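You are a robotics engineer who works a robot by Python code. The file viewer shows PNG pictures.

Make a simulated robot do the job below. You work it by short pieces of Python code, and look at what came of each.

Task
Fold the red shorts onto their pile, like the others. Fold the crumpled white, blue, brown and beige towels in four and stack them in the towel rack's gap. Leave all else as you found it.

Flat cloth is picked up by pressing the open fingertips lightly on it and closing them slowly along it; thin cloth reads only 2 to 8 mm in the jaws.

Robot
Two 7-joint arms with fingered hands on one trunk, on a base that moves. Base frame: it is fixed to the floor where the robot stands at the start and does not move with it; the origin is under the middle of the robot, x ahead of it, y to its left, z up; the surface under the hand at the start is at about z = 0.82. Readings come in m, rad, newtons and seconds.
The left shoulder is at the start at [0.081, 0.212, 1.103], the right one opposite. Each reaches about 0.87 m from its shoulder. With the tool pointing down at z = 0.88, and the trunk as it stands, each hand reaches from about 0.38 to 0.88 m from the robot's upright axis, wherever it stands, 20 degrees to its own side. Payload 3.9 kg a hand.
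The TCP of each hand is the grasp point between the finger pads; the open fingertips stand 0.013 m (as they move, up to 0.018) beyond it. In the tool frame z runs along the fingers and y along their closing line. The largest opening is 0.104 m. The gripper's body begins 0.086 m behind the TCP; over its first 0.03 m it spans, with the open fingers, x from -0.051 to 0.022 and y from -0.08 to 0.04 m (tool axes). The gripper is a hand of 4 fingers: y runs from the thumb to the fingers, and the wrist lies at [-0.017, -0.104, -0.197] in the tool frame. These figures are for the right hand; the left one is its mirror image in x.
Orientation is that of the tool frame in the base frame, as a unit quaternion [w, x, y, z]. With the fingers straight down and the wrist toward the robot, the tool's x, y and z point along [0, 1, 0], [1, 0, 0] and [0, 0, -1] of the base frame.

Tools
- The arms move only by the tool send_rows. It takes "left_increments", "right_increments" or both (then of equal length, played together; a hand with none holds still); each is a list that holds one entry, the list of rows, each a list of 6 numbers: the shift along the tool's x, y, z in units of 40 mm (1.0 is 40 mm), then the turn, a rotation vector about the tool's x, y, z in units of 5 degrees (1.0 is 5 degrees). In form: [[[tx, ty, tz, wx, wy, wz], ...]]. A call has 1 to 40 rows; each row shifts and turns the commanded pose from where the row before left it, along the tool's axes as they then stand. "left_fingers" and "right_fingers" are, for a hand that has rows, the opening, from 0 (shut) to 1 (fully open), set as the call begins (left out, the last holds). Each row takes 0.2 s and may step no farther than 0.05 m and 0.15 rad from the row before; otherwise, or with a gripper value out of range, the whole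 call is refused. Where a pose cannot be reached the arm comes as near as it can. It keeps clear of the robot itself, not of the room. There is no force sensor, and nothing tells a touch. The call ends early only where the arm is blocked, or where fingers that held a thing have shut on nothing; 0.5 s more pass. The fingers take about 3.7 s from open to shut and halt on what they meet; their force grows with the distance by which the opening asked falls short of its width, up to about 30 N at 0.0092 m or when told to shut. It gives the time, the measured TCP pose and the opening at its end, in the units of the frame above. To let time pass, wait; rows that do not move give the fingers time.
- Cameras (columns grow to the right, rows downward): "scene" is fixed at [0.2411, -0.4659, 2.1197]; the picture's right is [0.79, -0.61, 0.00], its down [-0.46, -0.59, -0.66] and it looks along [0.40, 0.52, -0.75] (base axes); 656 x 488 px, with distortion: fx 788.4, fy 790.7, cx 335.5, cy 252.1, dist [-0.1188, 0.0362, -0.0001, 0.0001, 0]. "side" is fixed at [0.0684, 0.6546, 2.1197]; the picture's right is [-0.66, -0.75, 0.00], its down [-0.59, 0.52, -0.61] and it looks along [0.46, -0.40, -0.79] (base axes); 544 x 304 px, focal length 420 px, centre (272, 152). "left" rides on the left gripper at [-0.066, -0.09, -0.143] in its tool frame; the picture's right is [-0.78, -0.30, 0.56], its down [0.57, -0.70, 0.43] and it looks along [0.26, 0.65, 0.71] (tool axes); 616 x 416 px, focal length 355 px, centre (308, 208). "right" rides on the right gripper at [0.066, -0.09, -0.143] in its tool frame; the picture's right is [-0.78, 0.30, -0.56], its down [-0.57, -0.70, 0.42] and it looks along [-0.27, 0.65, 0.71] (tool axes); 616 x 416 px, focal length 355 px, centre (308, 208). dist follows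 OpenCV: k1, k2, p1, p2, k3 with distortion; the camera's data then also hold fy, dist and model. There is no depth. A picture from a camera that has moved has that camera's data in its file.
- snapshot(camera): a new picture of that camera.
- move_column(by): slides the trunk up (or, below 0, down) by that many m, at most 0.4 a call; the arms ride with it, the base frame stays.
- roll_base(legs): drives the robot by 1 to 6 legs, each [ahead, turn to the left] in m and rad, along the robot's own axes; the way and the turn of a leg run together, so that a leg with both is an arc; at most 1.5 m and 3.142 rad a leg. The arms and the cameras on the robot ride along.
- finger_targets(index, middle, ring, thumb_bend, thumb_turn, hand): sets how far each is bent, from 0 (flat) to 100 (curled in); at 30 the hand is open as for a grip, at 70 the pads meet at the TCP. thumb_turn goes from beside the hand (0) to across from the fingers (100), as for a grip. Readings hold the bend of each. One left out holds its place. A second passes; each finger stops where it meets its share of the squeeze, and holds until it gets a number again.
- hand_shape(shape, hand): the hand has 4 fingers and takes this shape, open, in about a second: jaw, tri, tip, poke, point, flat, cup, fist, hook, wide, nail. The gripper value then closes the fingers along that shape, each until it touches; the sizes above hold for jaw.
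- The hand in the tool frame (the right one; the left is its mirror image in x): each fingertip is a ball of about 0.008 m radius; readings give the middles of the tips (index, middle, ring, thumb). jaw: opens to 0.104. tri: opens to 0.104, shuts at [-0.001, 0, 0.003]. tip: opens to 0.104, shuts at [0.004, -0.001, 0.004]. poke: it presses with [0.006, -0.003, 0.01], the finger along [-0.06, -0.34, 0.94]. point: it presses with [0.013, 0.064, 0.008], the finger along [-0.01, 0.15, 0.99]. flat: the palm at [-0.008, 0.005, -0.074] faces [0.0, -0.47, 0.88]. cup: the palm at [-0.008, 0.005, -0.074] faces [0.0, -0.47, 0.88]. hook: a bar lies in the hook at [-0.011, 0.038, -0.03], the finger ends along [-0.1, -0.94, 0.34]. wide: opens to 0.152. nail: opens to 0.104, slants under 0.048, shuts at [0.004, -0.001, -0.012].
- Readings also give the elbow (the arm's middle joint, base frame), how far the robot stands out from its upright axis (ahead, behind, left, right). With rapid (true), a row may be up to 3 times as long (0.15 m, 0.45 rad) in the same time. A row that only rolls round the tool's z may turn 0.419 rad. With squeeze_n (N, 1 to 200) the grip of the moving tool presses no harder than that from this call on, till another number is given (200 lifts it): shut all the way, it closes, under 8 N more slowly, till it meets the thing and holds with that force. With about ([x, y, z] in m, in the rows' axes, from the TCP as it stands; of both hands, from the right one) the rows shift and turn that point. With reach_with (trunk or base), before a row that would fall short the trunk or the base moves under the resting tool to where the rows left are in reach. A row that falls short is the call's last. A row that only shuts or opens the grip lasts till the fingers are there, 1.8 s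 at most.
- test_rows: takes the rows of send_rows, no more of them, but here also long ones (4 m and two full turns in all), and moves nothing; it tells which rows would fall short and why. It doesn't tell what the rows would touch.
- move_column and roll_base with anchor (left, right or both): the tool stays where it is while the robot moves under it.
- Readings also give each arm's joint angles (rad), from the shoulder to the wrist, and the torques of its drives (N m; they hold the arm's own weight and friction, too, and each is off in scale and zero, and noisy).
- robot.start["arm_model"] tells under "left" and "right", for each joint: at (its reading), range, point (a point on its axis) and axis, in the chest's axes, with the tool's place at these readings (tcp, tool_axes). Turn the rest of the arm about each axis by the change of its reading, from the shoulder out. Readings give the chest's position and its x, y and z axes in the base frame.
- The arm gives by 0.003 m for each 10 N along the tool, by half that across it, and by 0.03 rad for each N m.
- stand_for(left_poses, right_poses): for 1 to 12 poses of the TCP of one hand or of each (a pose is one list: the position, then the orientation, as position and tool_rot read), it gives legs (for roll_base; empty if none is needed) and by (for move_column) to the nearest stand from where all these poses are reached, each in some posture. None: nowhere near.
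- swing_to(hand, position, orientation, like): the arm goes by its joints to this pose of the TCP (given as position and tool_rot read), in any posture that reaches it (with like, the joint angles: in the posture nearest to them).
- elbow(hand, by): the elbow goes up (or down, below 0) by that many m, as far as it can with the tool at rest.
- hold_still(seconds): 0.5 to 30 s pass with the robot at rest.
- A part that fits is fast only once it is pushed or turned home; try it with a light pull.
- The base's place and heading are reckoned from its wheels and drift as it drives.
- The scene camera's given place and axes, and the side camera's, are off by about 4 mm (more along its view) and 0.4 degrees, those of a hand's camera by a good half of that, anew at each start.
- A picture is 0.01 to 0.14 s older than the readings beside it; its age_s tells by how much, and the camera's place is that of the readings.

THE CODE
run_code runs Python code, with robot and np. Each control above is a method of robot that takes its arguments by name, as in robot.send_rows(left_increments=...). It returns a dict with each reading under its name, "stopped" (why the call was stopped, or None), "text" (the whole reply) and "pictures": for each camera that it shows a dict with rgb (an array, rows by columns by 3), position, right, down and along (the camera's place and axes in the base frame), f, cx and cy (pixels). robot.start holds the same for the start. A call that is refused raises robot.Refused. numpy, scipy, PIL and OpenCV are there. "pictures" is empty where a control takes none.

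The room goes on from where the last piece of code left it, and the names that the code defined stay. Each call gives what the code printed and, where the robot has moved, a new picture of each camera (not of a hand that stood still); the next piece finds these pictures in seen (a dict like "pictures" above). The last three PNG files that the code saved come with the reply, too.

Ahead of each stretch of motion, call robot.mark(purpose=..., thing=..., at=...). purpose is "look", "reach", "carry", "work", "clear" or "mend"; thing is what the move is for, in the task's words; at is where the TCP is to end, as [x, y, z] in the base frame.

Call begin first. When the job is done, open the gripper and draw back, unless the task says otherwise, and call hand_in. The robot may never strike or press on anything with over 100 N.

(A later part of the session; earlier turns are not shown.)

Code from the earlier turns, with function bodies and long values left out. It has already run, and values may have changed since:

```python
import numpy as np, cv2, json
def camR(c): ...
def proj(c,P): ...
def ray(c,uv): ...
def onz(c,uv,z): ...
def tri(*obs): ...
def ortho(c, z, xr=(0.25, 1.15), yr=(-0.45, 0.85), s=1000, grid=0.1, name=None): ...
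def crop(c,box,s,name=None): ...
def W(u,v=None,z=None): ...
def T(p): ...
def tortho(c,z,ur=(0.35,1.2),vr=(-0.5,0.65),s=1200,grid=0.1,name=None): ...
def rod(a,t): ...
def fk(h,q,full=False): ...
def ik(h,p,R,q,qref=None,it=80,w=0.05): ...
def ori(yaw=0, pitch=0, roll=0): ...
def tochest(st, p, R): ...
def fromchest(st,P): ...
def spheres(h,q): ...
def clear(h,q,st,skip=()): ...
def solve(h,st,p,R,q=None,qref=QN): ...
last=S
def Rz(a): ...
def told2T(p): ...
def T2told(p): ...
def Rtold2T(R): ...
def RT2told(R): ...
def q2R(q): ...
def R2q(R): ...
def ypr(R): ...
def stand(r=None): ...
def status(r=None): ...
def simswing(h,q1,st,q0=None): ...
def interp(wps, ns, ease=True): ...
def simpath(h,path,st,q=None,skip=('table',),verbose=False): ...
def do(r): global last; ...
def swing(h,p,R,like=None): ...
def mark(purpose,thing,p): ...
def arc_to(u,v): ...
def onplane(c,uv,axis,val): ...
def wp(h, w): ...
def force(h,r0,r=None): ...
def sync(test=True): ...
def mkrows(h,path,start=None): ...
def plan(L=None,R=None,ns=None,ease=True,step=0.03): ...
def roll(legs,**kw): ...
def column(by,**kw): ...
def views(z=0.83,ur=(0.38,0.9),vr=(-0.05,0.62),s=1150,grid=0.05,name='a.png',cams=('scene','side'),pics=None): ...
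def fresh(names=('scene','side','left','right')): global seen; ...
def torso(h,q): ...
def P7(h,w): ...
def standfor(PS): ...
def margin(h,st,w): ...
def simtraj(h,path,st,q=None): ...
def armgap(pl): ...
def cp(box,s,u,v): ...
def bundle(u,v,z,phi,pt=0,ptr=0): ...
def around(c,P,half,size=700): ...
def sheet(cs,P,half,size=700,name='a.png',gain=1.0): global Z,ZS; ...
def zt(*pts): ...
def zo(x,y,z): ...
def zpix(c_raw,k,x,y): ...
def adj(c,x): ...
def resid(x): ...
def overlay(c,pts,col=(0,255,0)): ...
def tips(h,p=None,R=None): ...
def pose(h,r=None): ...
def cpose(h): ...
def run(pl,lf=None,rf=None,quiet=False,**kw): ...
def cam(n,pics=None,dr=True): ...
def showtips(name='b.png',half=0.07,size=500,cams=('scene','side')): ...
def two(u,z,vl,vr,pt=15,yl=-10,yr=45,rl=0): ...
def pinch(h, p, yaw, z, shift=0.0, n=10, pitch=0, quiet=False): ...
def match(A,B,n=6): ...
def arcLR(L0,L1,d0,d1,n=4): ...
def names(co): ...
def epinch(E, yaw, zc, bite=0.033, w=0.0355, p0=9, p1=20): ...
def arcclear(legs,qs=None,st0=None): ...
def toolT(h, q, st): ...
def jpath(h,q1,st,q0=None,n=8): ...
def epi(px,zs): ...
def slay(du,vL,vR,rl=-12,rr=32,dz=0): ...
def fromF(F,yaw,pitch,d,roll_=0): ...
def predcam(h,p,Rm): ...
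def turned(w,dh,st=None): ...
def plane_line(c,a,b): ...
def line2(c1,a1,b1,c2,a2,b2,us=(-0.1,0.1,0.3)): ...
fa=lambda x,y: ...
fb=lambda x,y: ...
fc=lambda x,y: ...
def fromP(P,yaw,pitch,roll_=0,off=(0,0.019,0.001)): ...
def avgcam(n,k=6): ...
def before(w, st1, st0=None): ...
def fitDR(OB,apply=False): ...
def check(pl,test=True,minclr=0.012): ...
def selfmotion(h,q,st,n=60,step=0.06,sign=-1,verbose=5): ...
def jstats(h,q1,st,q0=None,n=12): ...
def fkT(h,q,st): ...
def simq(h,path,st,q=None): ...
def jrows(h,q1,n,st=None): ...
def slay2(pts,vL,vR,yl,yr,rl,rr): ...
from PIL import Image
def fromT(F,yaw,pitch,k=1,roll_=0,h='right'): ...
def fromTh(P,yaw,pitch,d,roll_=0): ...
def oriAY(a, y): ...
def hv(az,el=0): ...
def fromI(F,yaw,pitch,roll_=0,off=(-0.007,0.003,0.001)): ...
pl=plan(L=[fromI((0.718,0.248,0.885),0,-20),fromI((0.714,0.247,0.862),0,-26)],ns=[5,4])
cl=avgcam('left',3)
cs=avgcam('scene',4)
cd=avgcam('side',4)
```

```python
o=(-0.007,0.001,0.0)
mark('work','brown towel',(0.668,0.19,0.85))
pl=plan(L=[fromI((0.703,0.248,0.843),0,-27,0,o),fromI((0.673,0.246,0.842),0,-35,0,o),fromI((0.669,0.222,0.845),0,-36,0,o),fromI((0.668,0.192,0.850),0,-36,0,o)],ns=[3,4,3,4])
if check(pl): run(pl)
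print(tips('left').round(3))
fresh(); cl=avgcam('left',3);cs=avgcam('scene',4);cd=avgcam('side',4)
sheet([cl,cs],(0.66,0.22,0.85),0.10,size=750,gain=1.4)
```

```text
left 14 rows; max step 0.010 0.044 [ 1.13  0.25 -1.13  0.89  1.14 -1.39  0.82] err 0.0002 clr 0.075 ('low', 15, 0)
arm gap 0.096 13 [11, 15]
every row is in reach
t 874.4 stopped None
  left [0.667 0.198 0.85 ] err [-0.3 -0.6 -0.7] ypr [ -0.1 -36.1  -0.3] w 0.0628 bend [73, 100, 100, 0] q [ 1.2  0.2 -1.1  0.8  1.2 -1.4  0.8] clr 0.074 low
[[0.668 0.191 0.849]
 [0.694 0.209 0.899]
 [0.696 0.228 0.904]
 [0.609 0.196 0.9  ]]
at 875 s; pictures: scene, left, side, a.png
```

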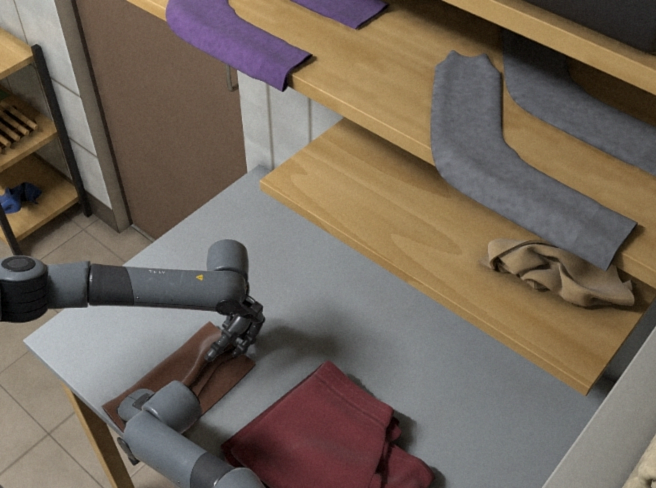

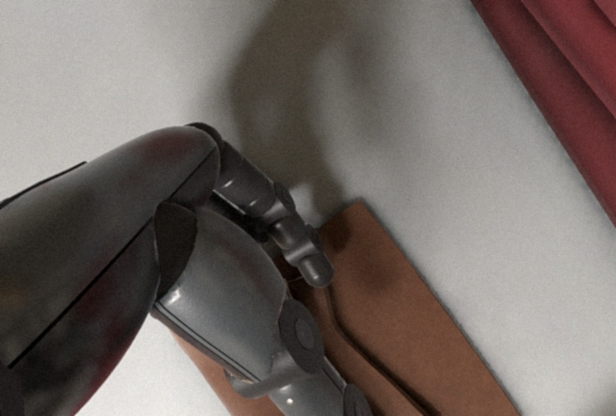

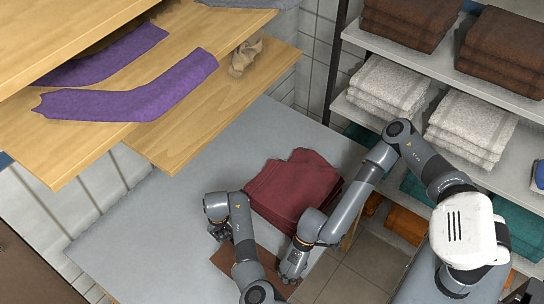

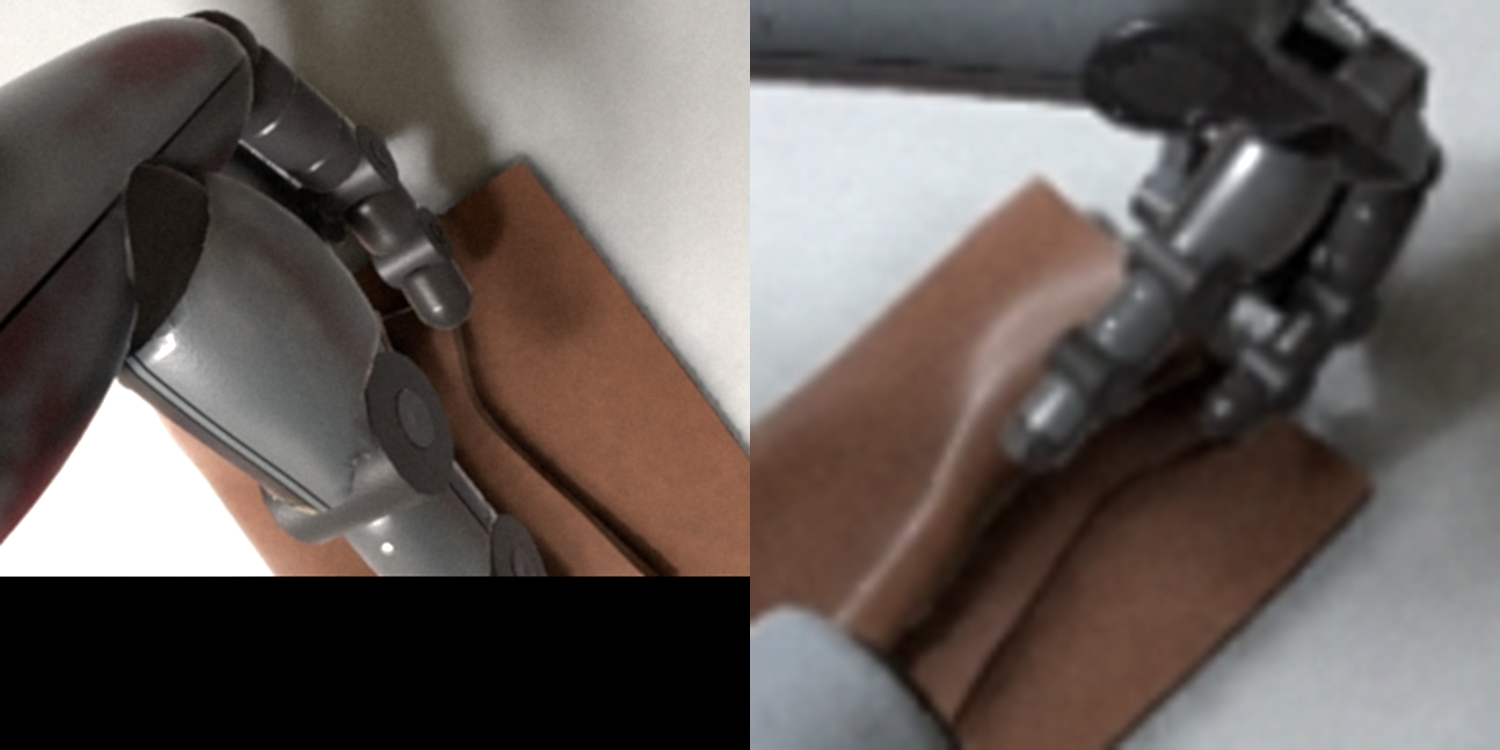

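```python
match([(462,330),(470,395),(500,430),(660,572)],[(1215,440),(1150,468),(1110,490),(1040,590),(955,725)],n=3)
for z in (0.834,0.84,0.846): print(z,'far edge',zo(385,317,z),zo(412,308,z),'edge',zo(462,330,z),'D',zo(524,160,0.829))
print('fold far',zo(1040,175,0.835))
sheet([cl,cs],(0.675,0.2,0.84),0.05,size=750,gain=2.0)
```

```text
[462. 330.] [1196.  448.] (array([0.658, 0.195, 0.845]), array([0., 0.]))
[466. 362.] [1164.  462.] (array([0.65 , 0.2  , 0.843]), array([0., 0.]))
[470. 395.] [1123.  483.] (array([0.641, 0.207, 0.836]), array([0., 0.]))
[470. 395.] [1123.  483.] (array([0.641, 0.207, 0.836]), array([0., 0.]))
[485. 412.] [1118.  485.] (array([0.636, 0.203, 0.844]), array([0., 0.]))
[500. 430.] [1113.  488.] (array([0.632, 0.2  , 0.85 ]), array([0., 0.]))
[500. 430.] [1113.  488.] (array([0.632, 0.2  , 0.85 ]), array([0., 0.]))
[580. 501.] [1120.  484.] (array([0.622, 0.181, 0.883]), array([0., 0.]))
[660. 572.] [1125.  482.] (array([0.615, 0.169, 0.904]), array([0., 0.]))
0.834 far edge [0.671 0.216 0.834] [0.669 0.207 0.834] edge [0.656 0.199 0.834] D [0.685 0.158 0.829]
0.84 far edge [0.672 0.213 0.84 ] [0.67  0.205 0.84 ] edge [0.657 0.196 0.84 ] D [0.685 0.158 0.829]
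0.846 far edge [0.672 0.21  0.846] [0.67  0.203 0.846] edge [0.658 0.194 0.846] D [0.685 0.158 0.829]
fold far [0.697 0.298 0.835]
at 875 s; pictures: a.png
```

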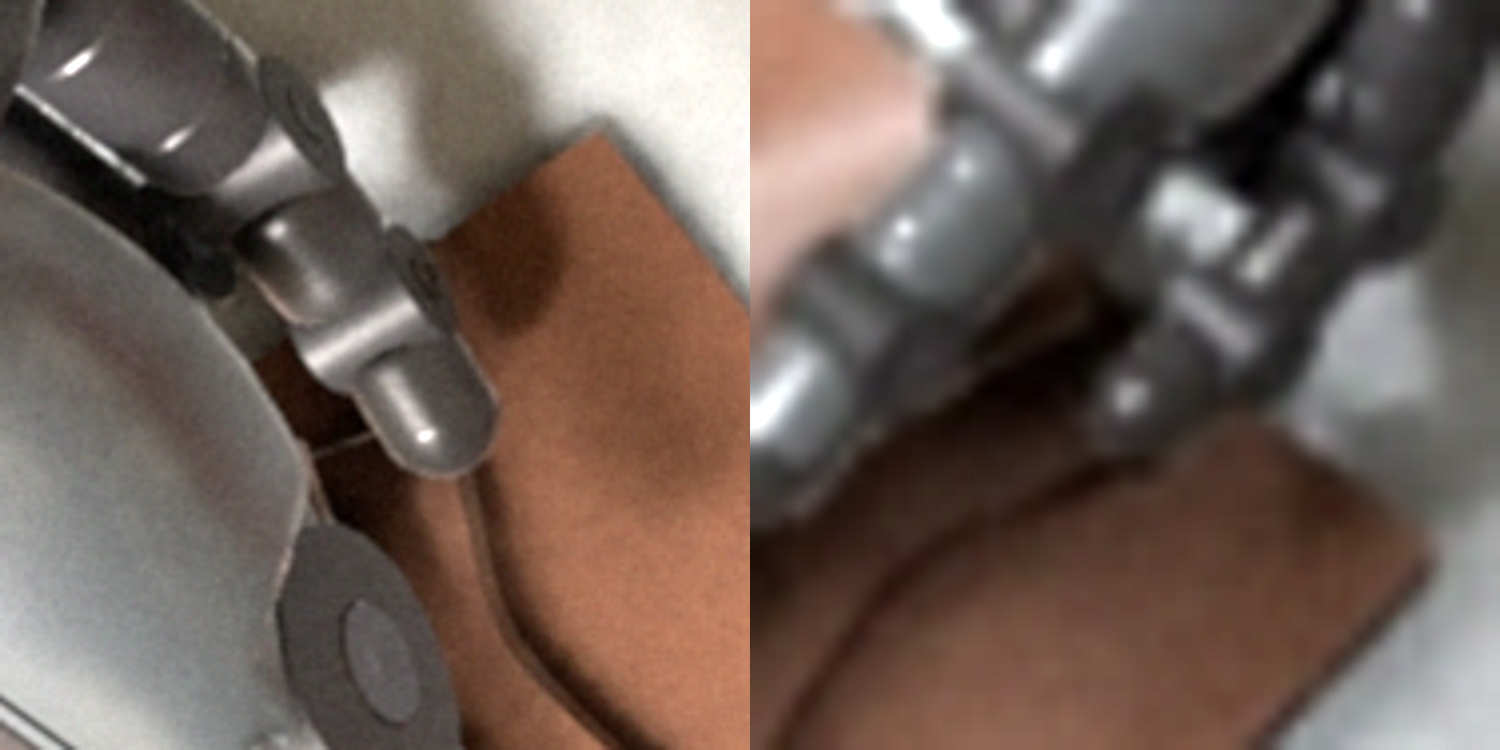

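```python
pl=plan(L=[fromI((0.663,0.199,0.8455),0,-36,0,o),fromI((0.662,0.198,0.8415),0,-36,0,o),fromI((0.669,0.182,0.8415),0,-36,0,o)],ns=[2,2,4])
if check(pl): run(pl)
print(tips('left').round(4))
fresh(); cl=avgcam('left',3);cs=avgcam('scene',4);cd=avgcam('side',4)
print('D',onz(cl,(0,0),0.829))
sheet([cl,cs],(0.66,0.2,0.84),0.08,size=750,gain=1.8)
```

```text
left 8 rows; max step 0.006 0.000 [ 1.15  0.2  -1.16  0.81  1.16 -1.35  0.8 ] err 0.0002 clr 0.084 ('low', 15, 0)
arm gap 0.086 7 [11, 15]
every row is in reach
t 877.2 stopped None
  left [0.668 0.189 0.841] err [ 0.3 -0.  -0.8] ypr [ -0.1 -36.1  -0.4] w 0.0628 bend [73, 100, 100, 0] q [ 1.2  0.2 -1.1  0.7  1.2 -1.3  0.8] clr 0.078 low
[[0.669 0.182 0.841]
 [0.696 0.2   0.891]
 [0.698 0.219 0.896]
 [0.611 0.187 0.891]]
D [0.933 0.265 0.829]
at 877 s; pictures: scene, left, side, a.png
```

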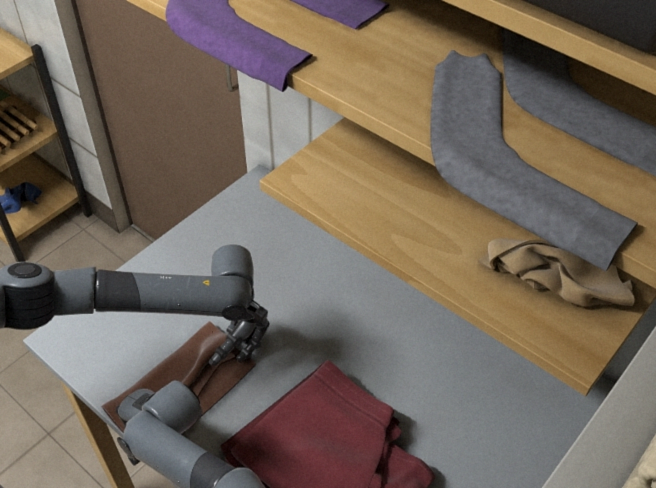

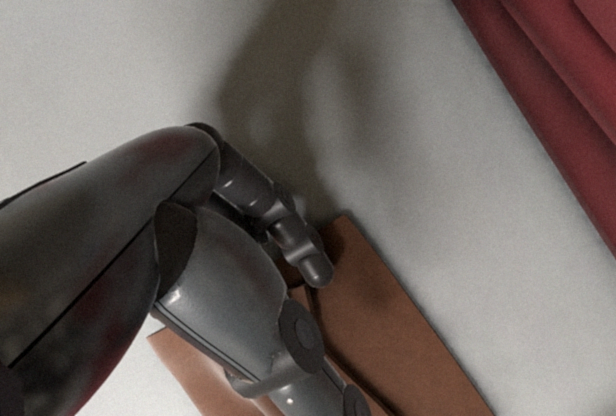

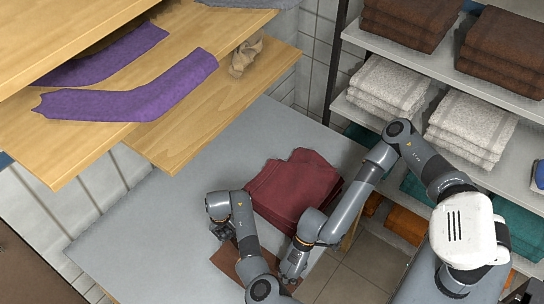

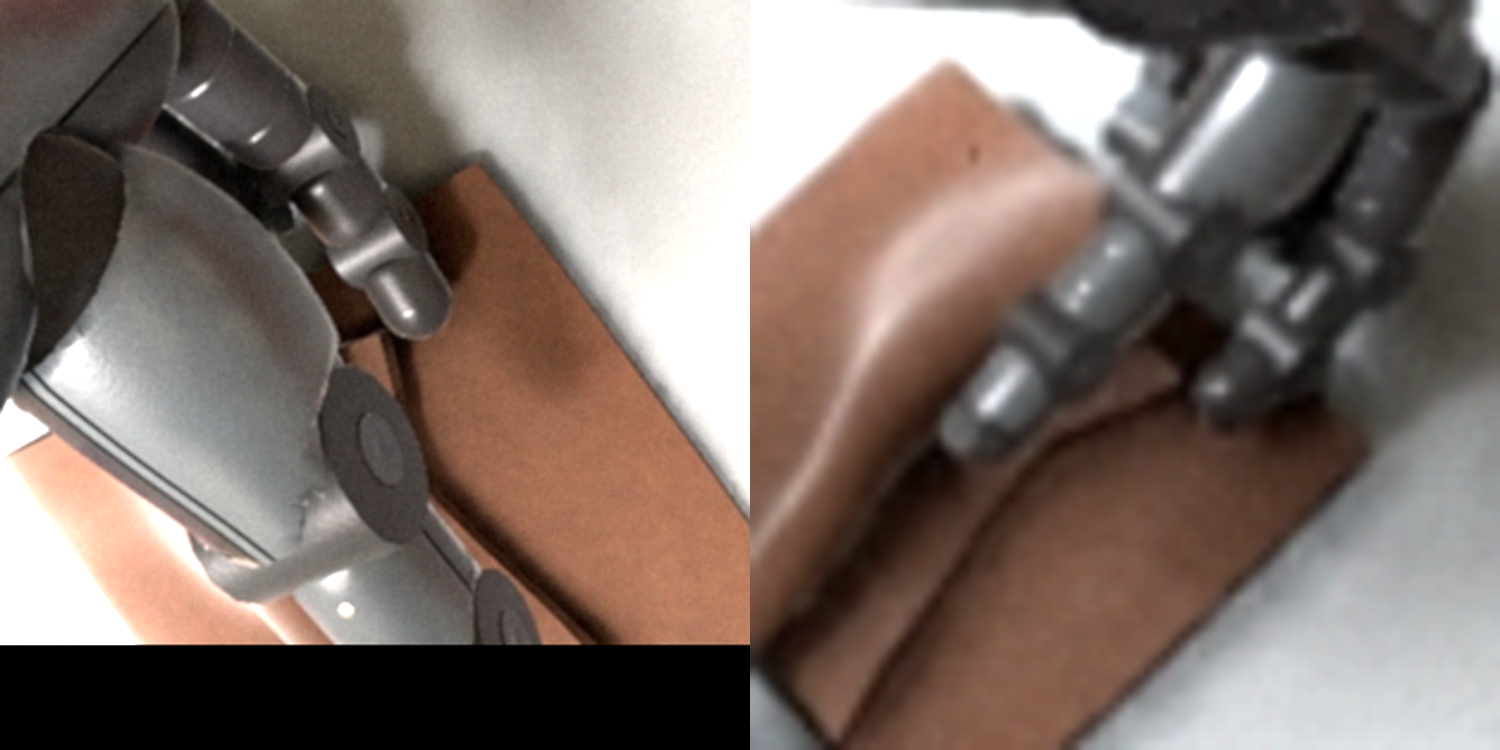

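```python
print('A',zt((384,333),(1180,378)))
match([(384,333),(400,400),(440,510),(585,643)],[(1180,378),(1110,410),(1050,445),(985,520),(900,640),(840,740)],n=3)
print('D',zt((478,163),(1368,455)))
for z in (0.836,): print([zo(*p,z) for p in [(1180,378),(1110,410),(1050,445),(985,520),(900,640),(840,740)]])
for z in (0.832,): print('valley',[zo(*p,z) for p in [(960,470),(880,560),(780,660)]])
cr=avgcam('right',3)
Image.fromarray(np.clip(np.array(Image.fromarray(cr['rgb']).resize((1232,832),Image.BICUBIC))*1.3,0,255).astype(np.uint8)).save('b.png')
```

```text
A (array([0.667, 0.193, 0.843]), array([0.001, 0.001]))
[384. 333.] [1180.  378.] (array([0.667, 0.193, 0.843]), array([0.001, 0.001]))
[392. 366.] [1165.  385.] (array([0.661, 0.192, 0.849]), array([0., 0.]))
[400. 400.] [1133.  399.] (array([0.655, 0.195, 0.848]), array([0., 0.]))
[400. 400.] [1133.  399.] (array([0.655, 0.195, 0.848]), array([0., 0.]))
[420. 455.] [1085.  425.] (array([0.643, 0.198, 0.848]), array([0., 0.]))
[440. 510.] [1050.  445.] (array([0.633, 0.199, 0.852]), array([0.001, 0.001]))
[440. 510.] [1050.  445.] (array([0.633, 0.199, 0.852]), array([0.001, 0.001]))
[512. 576.] [1065.  436.] (array([0.626, 0.182, 0.878]), array([0., 0.]))
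[585. 643.] [1085.  425.] (array([0.623, 0.17 , 0.899]), array([0., 0.]))
D (array([0.685, 0.158, 0.828]), array([0., 0.]))
[array([0.67 , 0.198, 0.836]), array([0.654, 0.203, 0.836]), array([0.64 , 0.207, 0.836]), array([0.617, 0.204, 0.836]), array([0.585, 0.196, 0.836]), array([0.56 , 0.188, 0.836])]
valley [array([0.624, 0.219, 0.832]), array([0.598, 0.215, 0.832]), array([0.567, 0.213, 0.832])]
at 877 s; pictures: b.png
```

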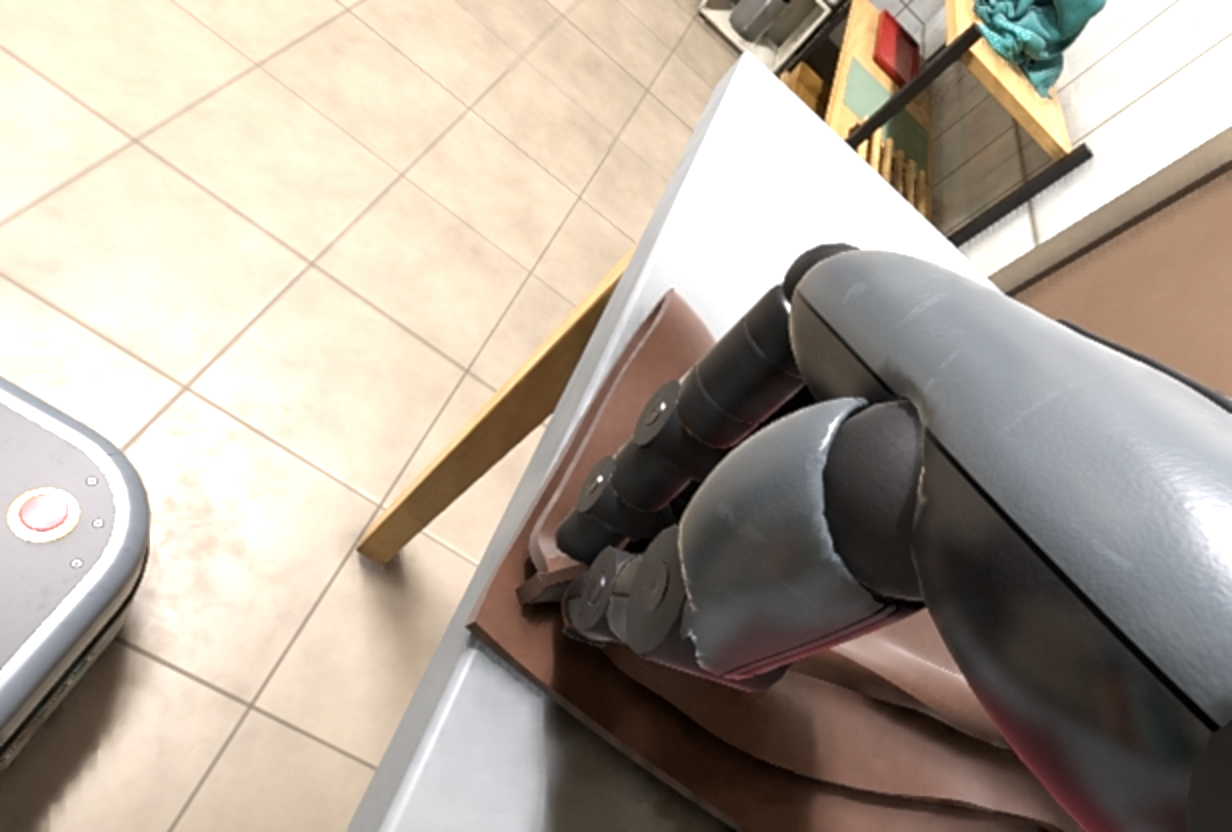

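```python
mark('clear','brown towel',(0.44,0.18,0.87))
pl=plan(L=[(0.668,0.20,0.885,0,-32,0),(0.635,0.29,0.945,-8,-12,0),(0.56,0.375,0.96,-18,15,0)],
        R=[(0.439,0.188,0.841,89,0,0),(0.439,0.178,0.841,89,0,0),(0.445,0.172,0.878,89,2,0)],ns=[4,5,6])
if check(pl): run(pl,lf=0.94,rf=0.36)
mark('mend','brown towel',(0.645,0.193,0.84))
pl=plan(R=[(0.55,0.165,0.895,88,6,0),(0.640,0.178,0.868,86,10,0)],ns=[6,6])
if check(pl): run(pl,rf=0.25)
print(tips('right').round(4))
fresh(); cl=avgcam('left',3);cr=avgcam('right',3);cs=avgcam('scene',4);cd=avgcam('side',4)
sheet([cr,cs,cl,cd],(0.64,0.2,0.84),0.08,size=700,gain=1.6)
views(z=0.833,ur=(0.36,0.80),vr=(0.02,0.46),s=1500,name='b.png')
```

```text
left 15 rows; max step 0.027 0.102 [ 0.3   1.42 -0.86  2.33  0.16 -0.71  1.24] err 0.0001 clr 0.079 ('low', 15, 2)
right 15 rows; max step 0.009 0.008 [ 1.19  1.07 -1.69  2.22  1.25 -0.46 -0.15] err 0.0002 clr 0.187 ('rack2', 5, 14)
arm gap 0.091 0 [11, 15]
every row is in reach
t 880.6 stopped None
  left [0.56  0.376 0.96 ] err [-0.3  0.5 -0.3] ypr [-18.1  15.1   0.2] w 0.0948 bend [32, 33, 33, 35] q [ 0.3  1.4 -0.8  2.3  0.2 -0.7  1.2] clr 0.263 low
  right [0.444 0.173 0.879] err [-0.9  0.6  0.9] ypr [88.8  1.8  0.3] w 0.039 bend [56, 56, 56, 54] q [ 1.2  1.1 -1.7  2.2  1.2 -0.5 -0.1] clr 0.188 rack2
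right 12 rows; max step 0.021 0.016 [ 1.13  0.72 -1.33  1.38  2.06 -0.72 -1.03] err 0.0 clr 0.146 ('low', 14, 11)
arm gap 0.149 0 [21, 20]
every row is in reach
t 883.2 stopped None
  right [0.639 0.178 0.868] err [-1.   0.1  0.1] ypr [86.1  9.7  0.1] w 0.0257 bend [60, 60, 60, 60] q [ 1.1  0.7 -1.3  1.4  2.  -0.7 -1. ] clr 0.146 low
[[0.632 0.2   0.867]
 [0.651 0.199 0.87 ]
 [0.672 0.196 0.872]
 [0.638 0.157 0.861]]
at 883 s; pictures: scene, right, left, side, a.png, b.png
```

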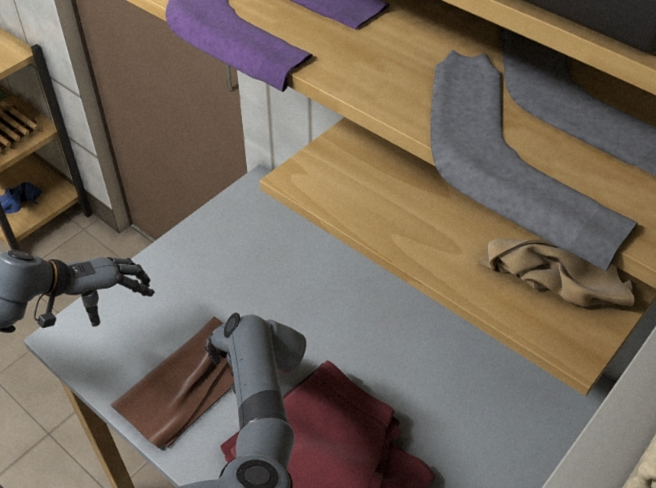

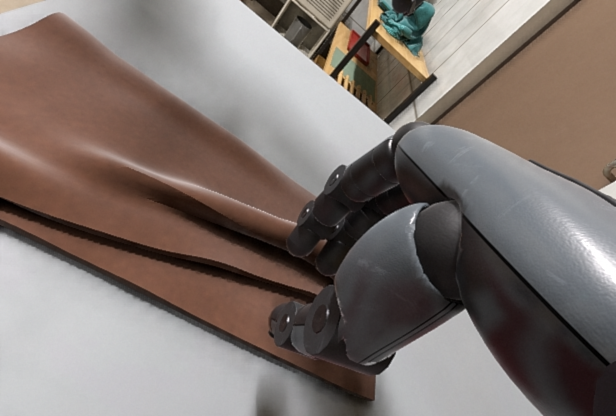

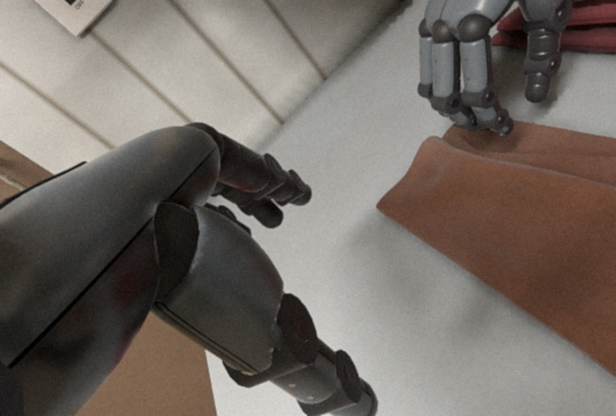

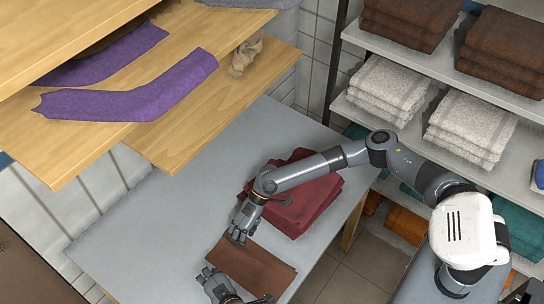

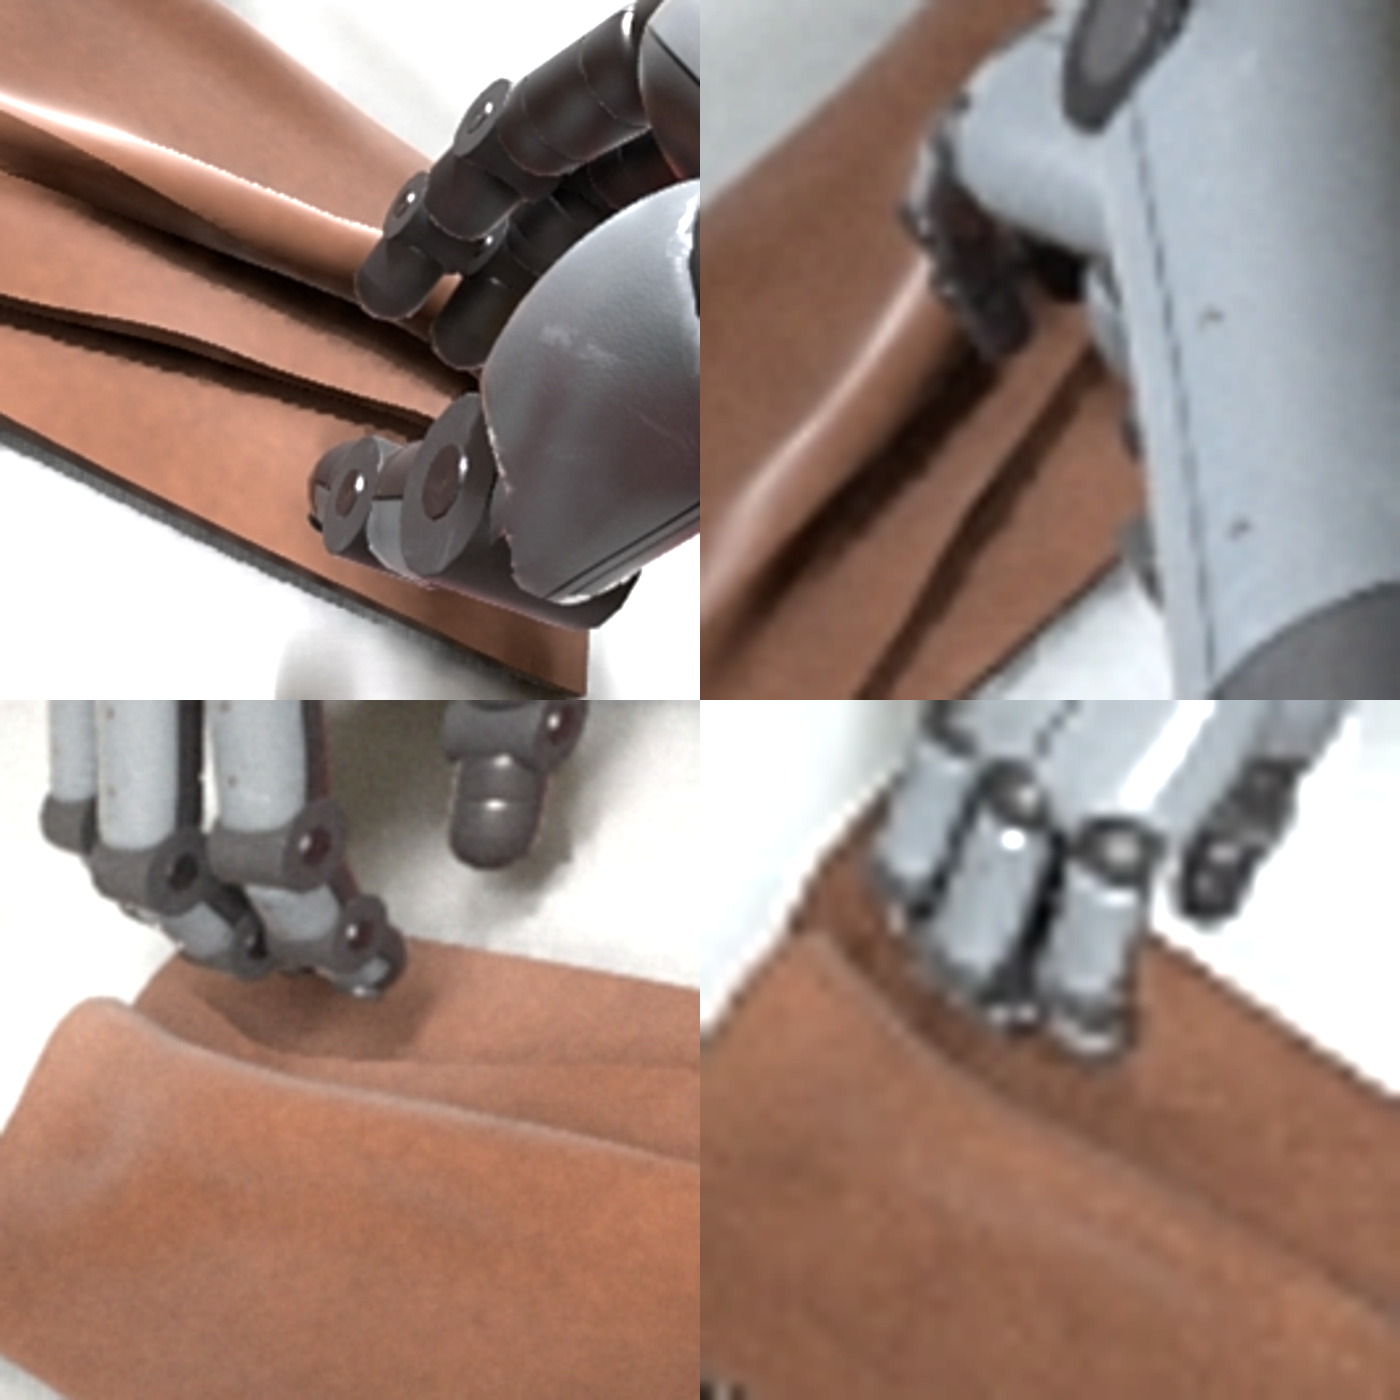

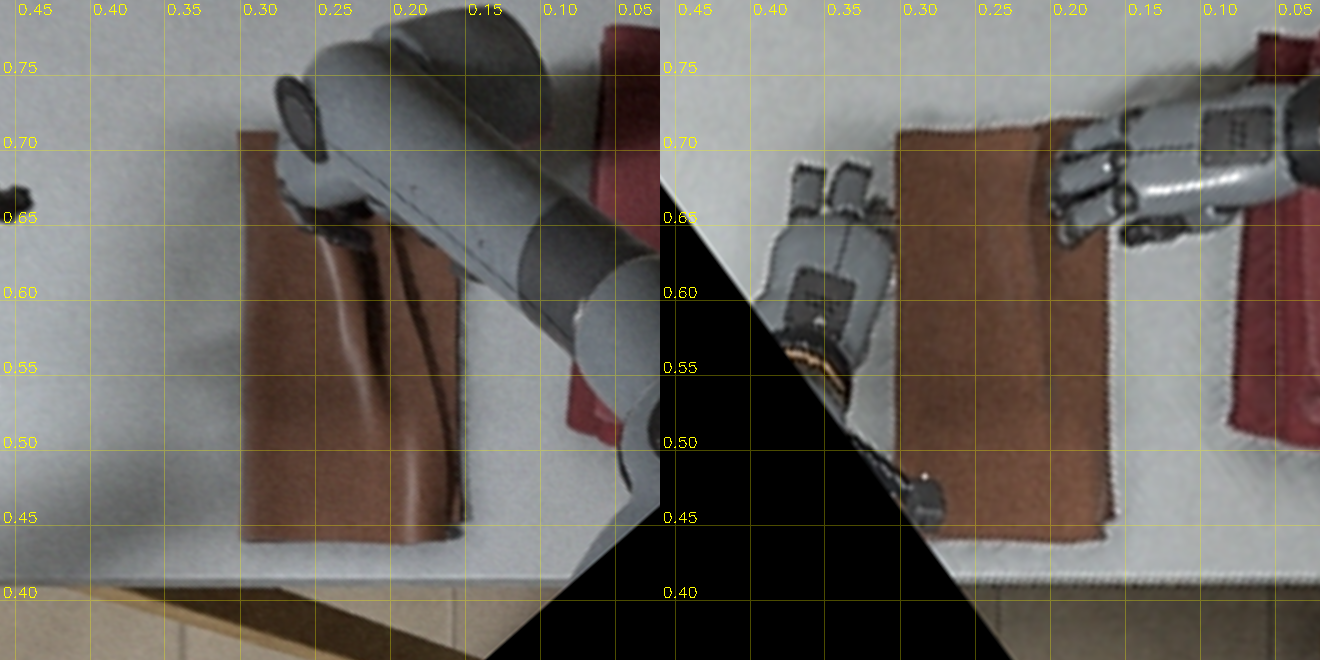

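```python
print('D right',zo(588,695,0.827),'bottom edge',zo(0,412,0.827))
for z in (0.835,0.84,0.845): print(z,'edge R',[zo(*p,z) for p in [(0,297),(150,325),(300,378),(435,412)]])
print('valley R',[zo(*p,0.834) for p in [(100,200),(300,290),(470,380)]])
sheet([cl,cd,cr],(0.685,0.2,0.84),0.06,size=700,gain=1.8)
```

```text
D right [0.727 0.158 0.827] bottom edge [0.58  0.157 0.827]
0.835 edge R [array([0.569, 0.173, 0.835]), array([0.596, 0.184, 0.835]), array([0.631, 0.191, 0.835]), array([0.668, 0.201, 0.835])]
0.84 edge R [array([0.569, 0.17 , 0.84 ]), array([0.595, 0.18 , 0.84 ]), array([0.629, 0.187, 0.84 ]), array([0.665, 0.197, 0.84 ])]
0.845 edge R [array([0.568, 0.167, 0.845]), array([0.594, 0.177, 0.845]), array([0.627, 0.183, 0.845]), array([0.661, 0.193, 0.845])]
valley R [array([0.575, 0.206, 0.834]), array([0.625, 0.214, 0.834]), array([0.678, 0.217, 0.834])]
at 883 s; pictures: a.png
```

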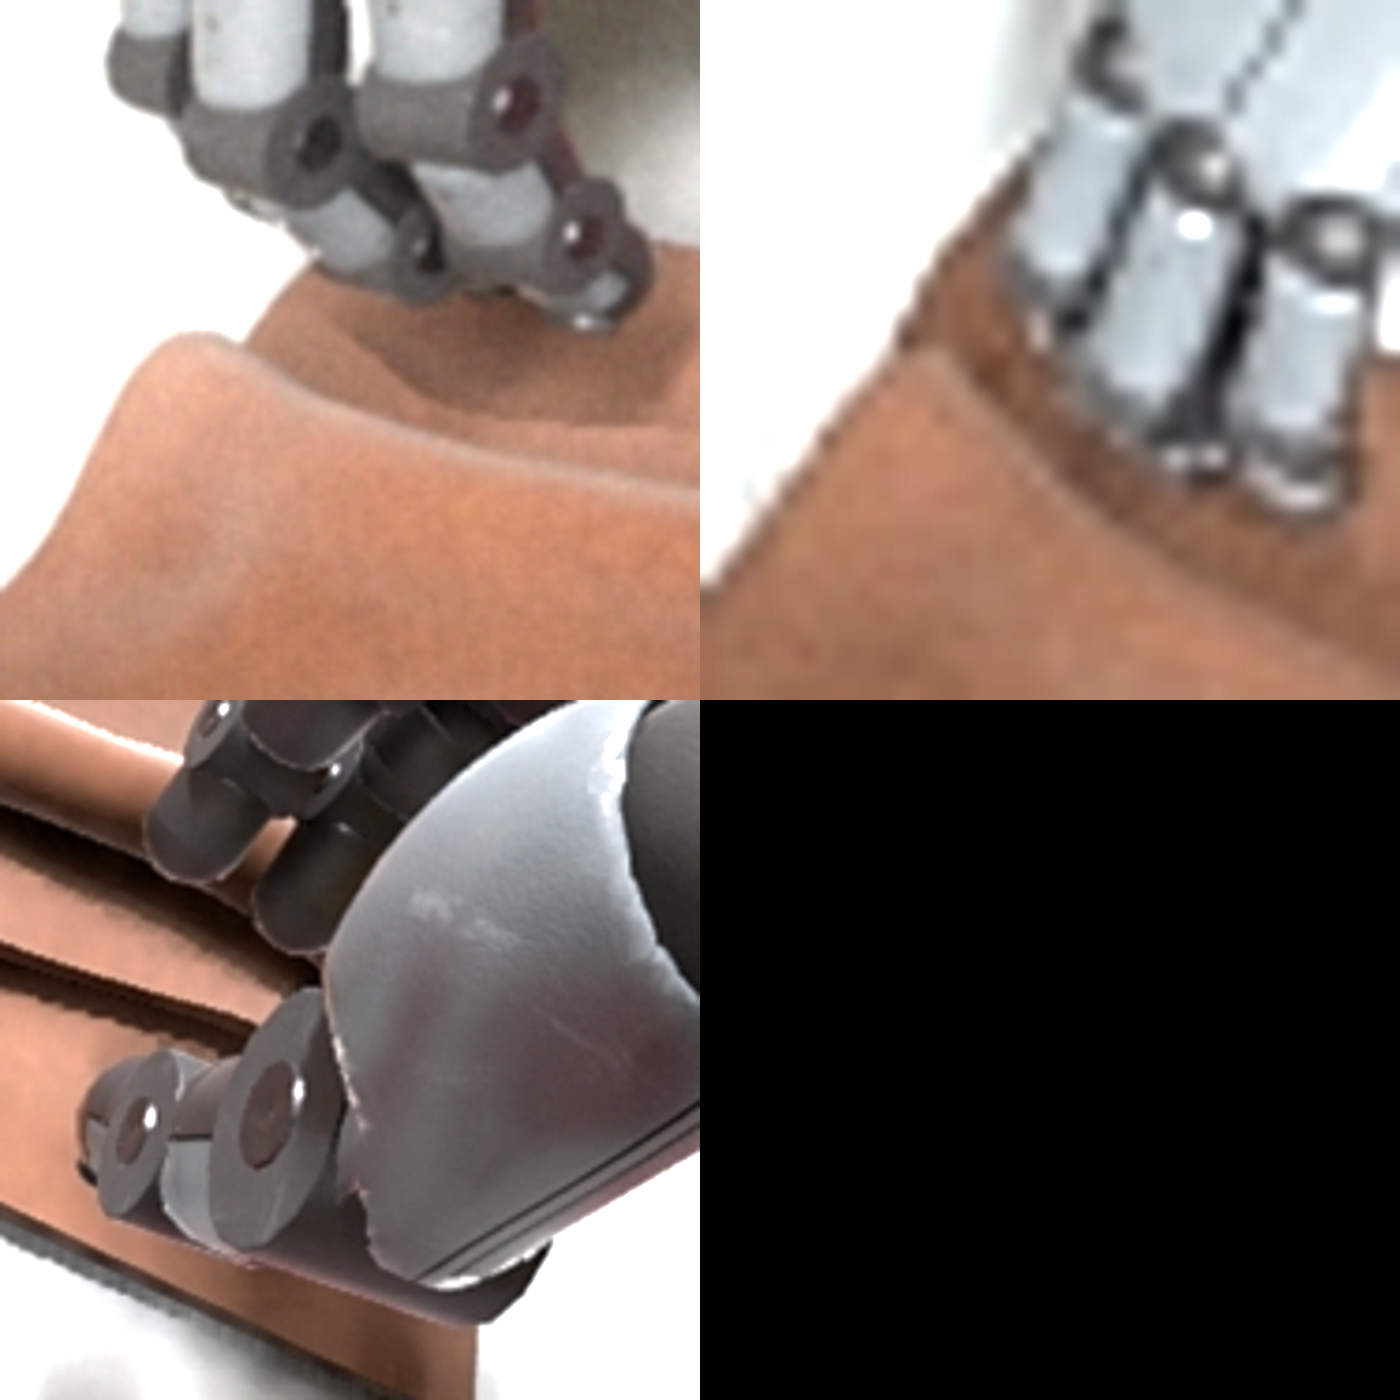

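```python
for z in (0.838,0.845): print(z,[zo(*p,z) for p in [(700,425),(470,420),(325,318)]], 'ridge',[zo(*p,0.857) for p in [(200,335),(400,440)]])
mark('mend','brown towel',(0.677,0.193,0.842))
pl=plan(R=[fromF((0.677,0.203,0.864),87,10,0.0417),fromF((0.678,0.2125,0.845),88,10,0.0417)],ns=[4,4])
if check(pl): run(pl)
print(tips('right').round(4))
fresh(); cl=avgcam('left',3);cr=avgcam('right',3);cs=avgcam('scene',4);cd=avgcam('side',4)
sheet([cr,cl],(0.68,0.2,0.84),0.055,size=750,gain=1.6)
```

```text
0.838 [array([0.73 , 0.243, 0.838]), array([0.657, 0.205, 0.838]), array([0.7  , 0.193, 0.838])] ridge [array([0.698, 0.215, 0.857]), array([0.646, 0.223, 0.857])]
0.845 [array([0.728, 0.245, 0.845]), array([0.65 , 0.209, 0.845]), array([0.692, 0.198, 0.845])] ridge [array([0.698, 0.215, 0.857]), array([0.646, 0.223, 0.857])]
right 8 rows; max step 0.012 0.005 [ 1.12  0.49 -1.23  1.    2.08 -0.87 -1.22] err 0.0001 clr 0.115 ('low', 14, 3)
arm gap 0.162 0 [20, 20]
every row is in reach
t 885.3 stopped None
  right [0.676 0.192 0.846] err [-0.8  0.2  0.2] ypr [87.6 10.   0. ] w 0.0257 bend [60, 60, 60, 60] q [ 1.1  0.5 -1.2  1.   2.1 -0.9 -1.2] clr 0.121 low
[[0.669 0.213 0.845]
 [0.688 0.213 0.847]
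 [0.709 0.211 0.849]
 [0.676 0.17  0.838]]
at 885 s; pictures: scene, right, side, a.png
```

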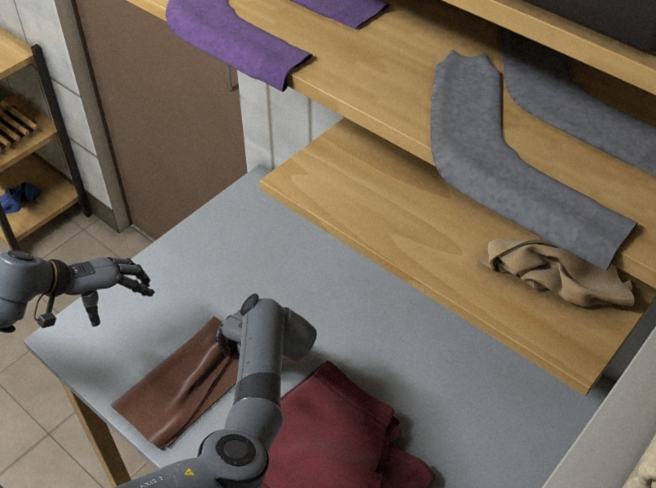

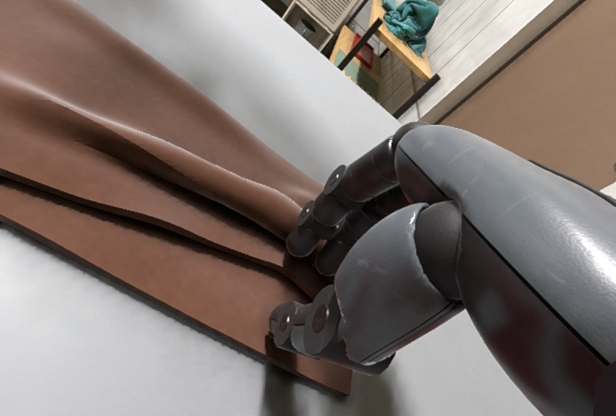

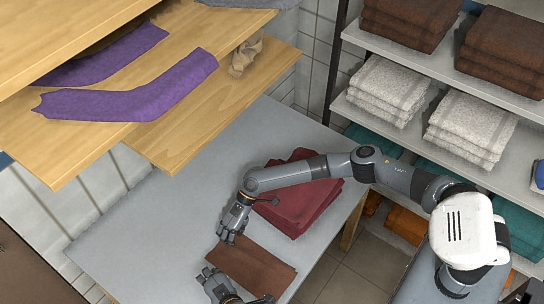

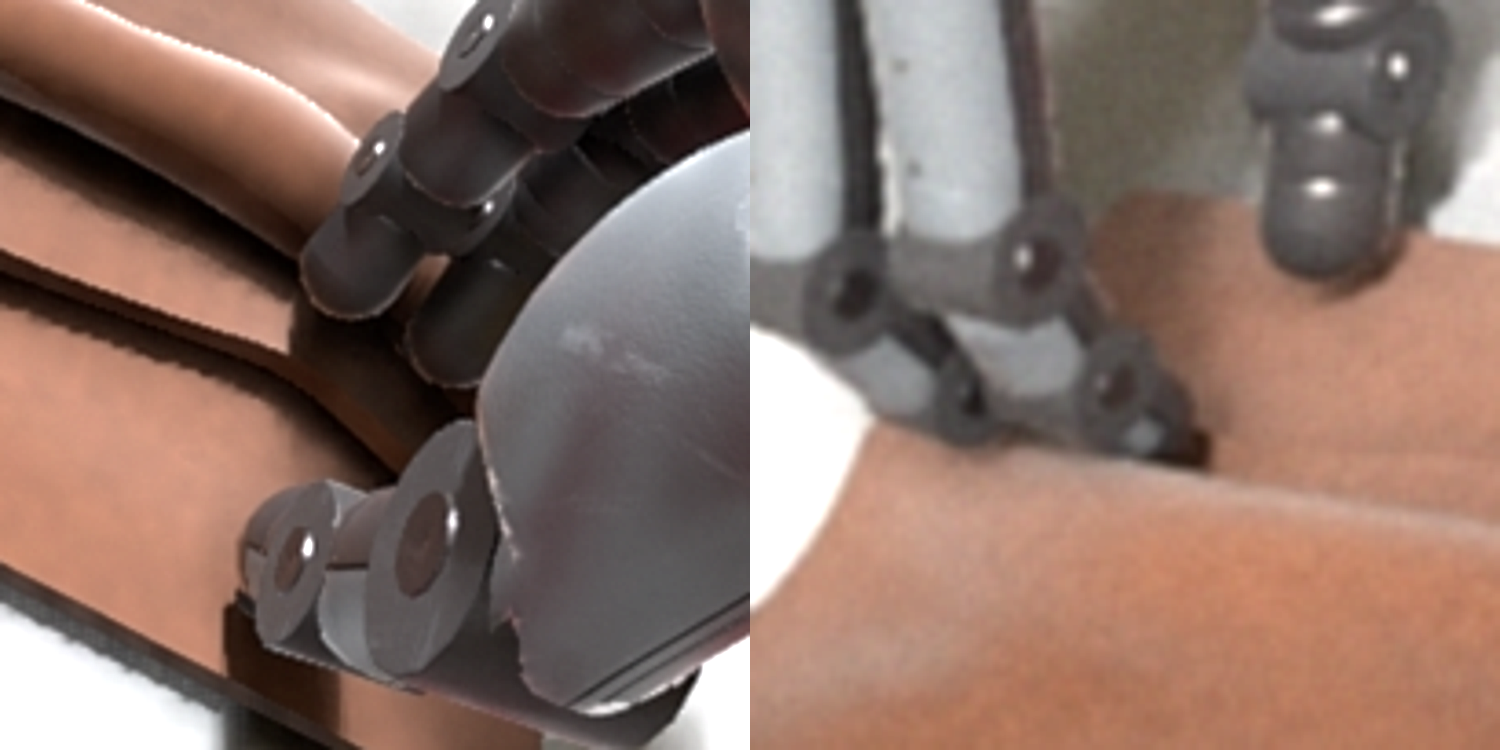

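```python
run(plan(R=[fromF((0.678,0.2145,0.8365),88,1,0.0417)],ns=[3]))
fresh(); cr0=avgcam('right',2)
run(plan(R=[fromF((0.678,0.2145,0.836),88,0,0.039),fromF((0.678,0.2145,0.836),88,0,0.016),fromF((0.678,0.2145,0.836),88,0,0.016)],ns=[1,5,2],ease=False),rf=0)
print(tips('right').round(4))
fresh(); cl=avgcam('left',3);cr=avgcam('right',3)
sheet([cr0,cr],(0.68,0.2,0.84),0.055,size=750,gain=1.8)
```

```text
t 886.2 stopped None
  right [0.676 0.194 0.842] err [-1.3  0.   1.5] ypr [88.   1.   0.1] w 0.0254 bend [60, 60, 60, 60] q [ 1.2  0.5 -1.4  1.   2.  -0.9 -1.1] clr 0.114 low
t 888.3 stopped None
  right [0.676 0.206 0.841] err [-1.3 -0.3  0.5] ypr [88.   0.   0.1] w 0.0 bend [70, 72, 72, 70] q [ 1.2  0.4 -1.4  1.   2.  -0.9 -1. ] clr 0.113 low
[[0.67  0.208 0.837]
 [0.687 0.206 0.836]
 [0.705 0.205 0.841]
 [0.679 0.202 0.837]]
at 888 s; pictures: scene, right, side, a.png
```

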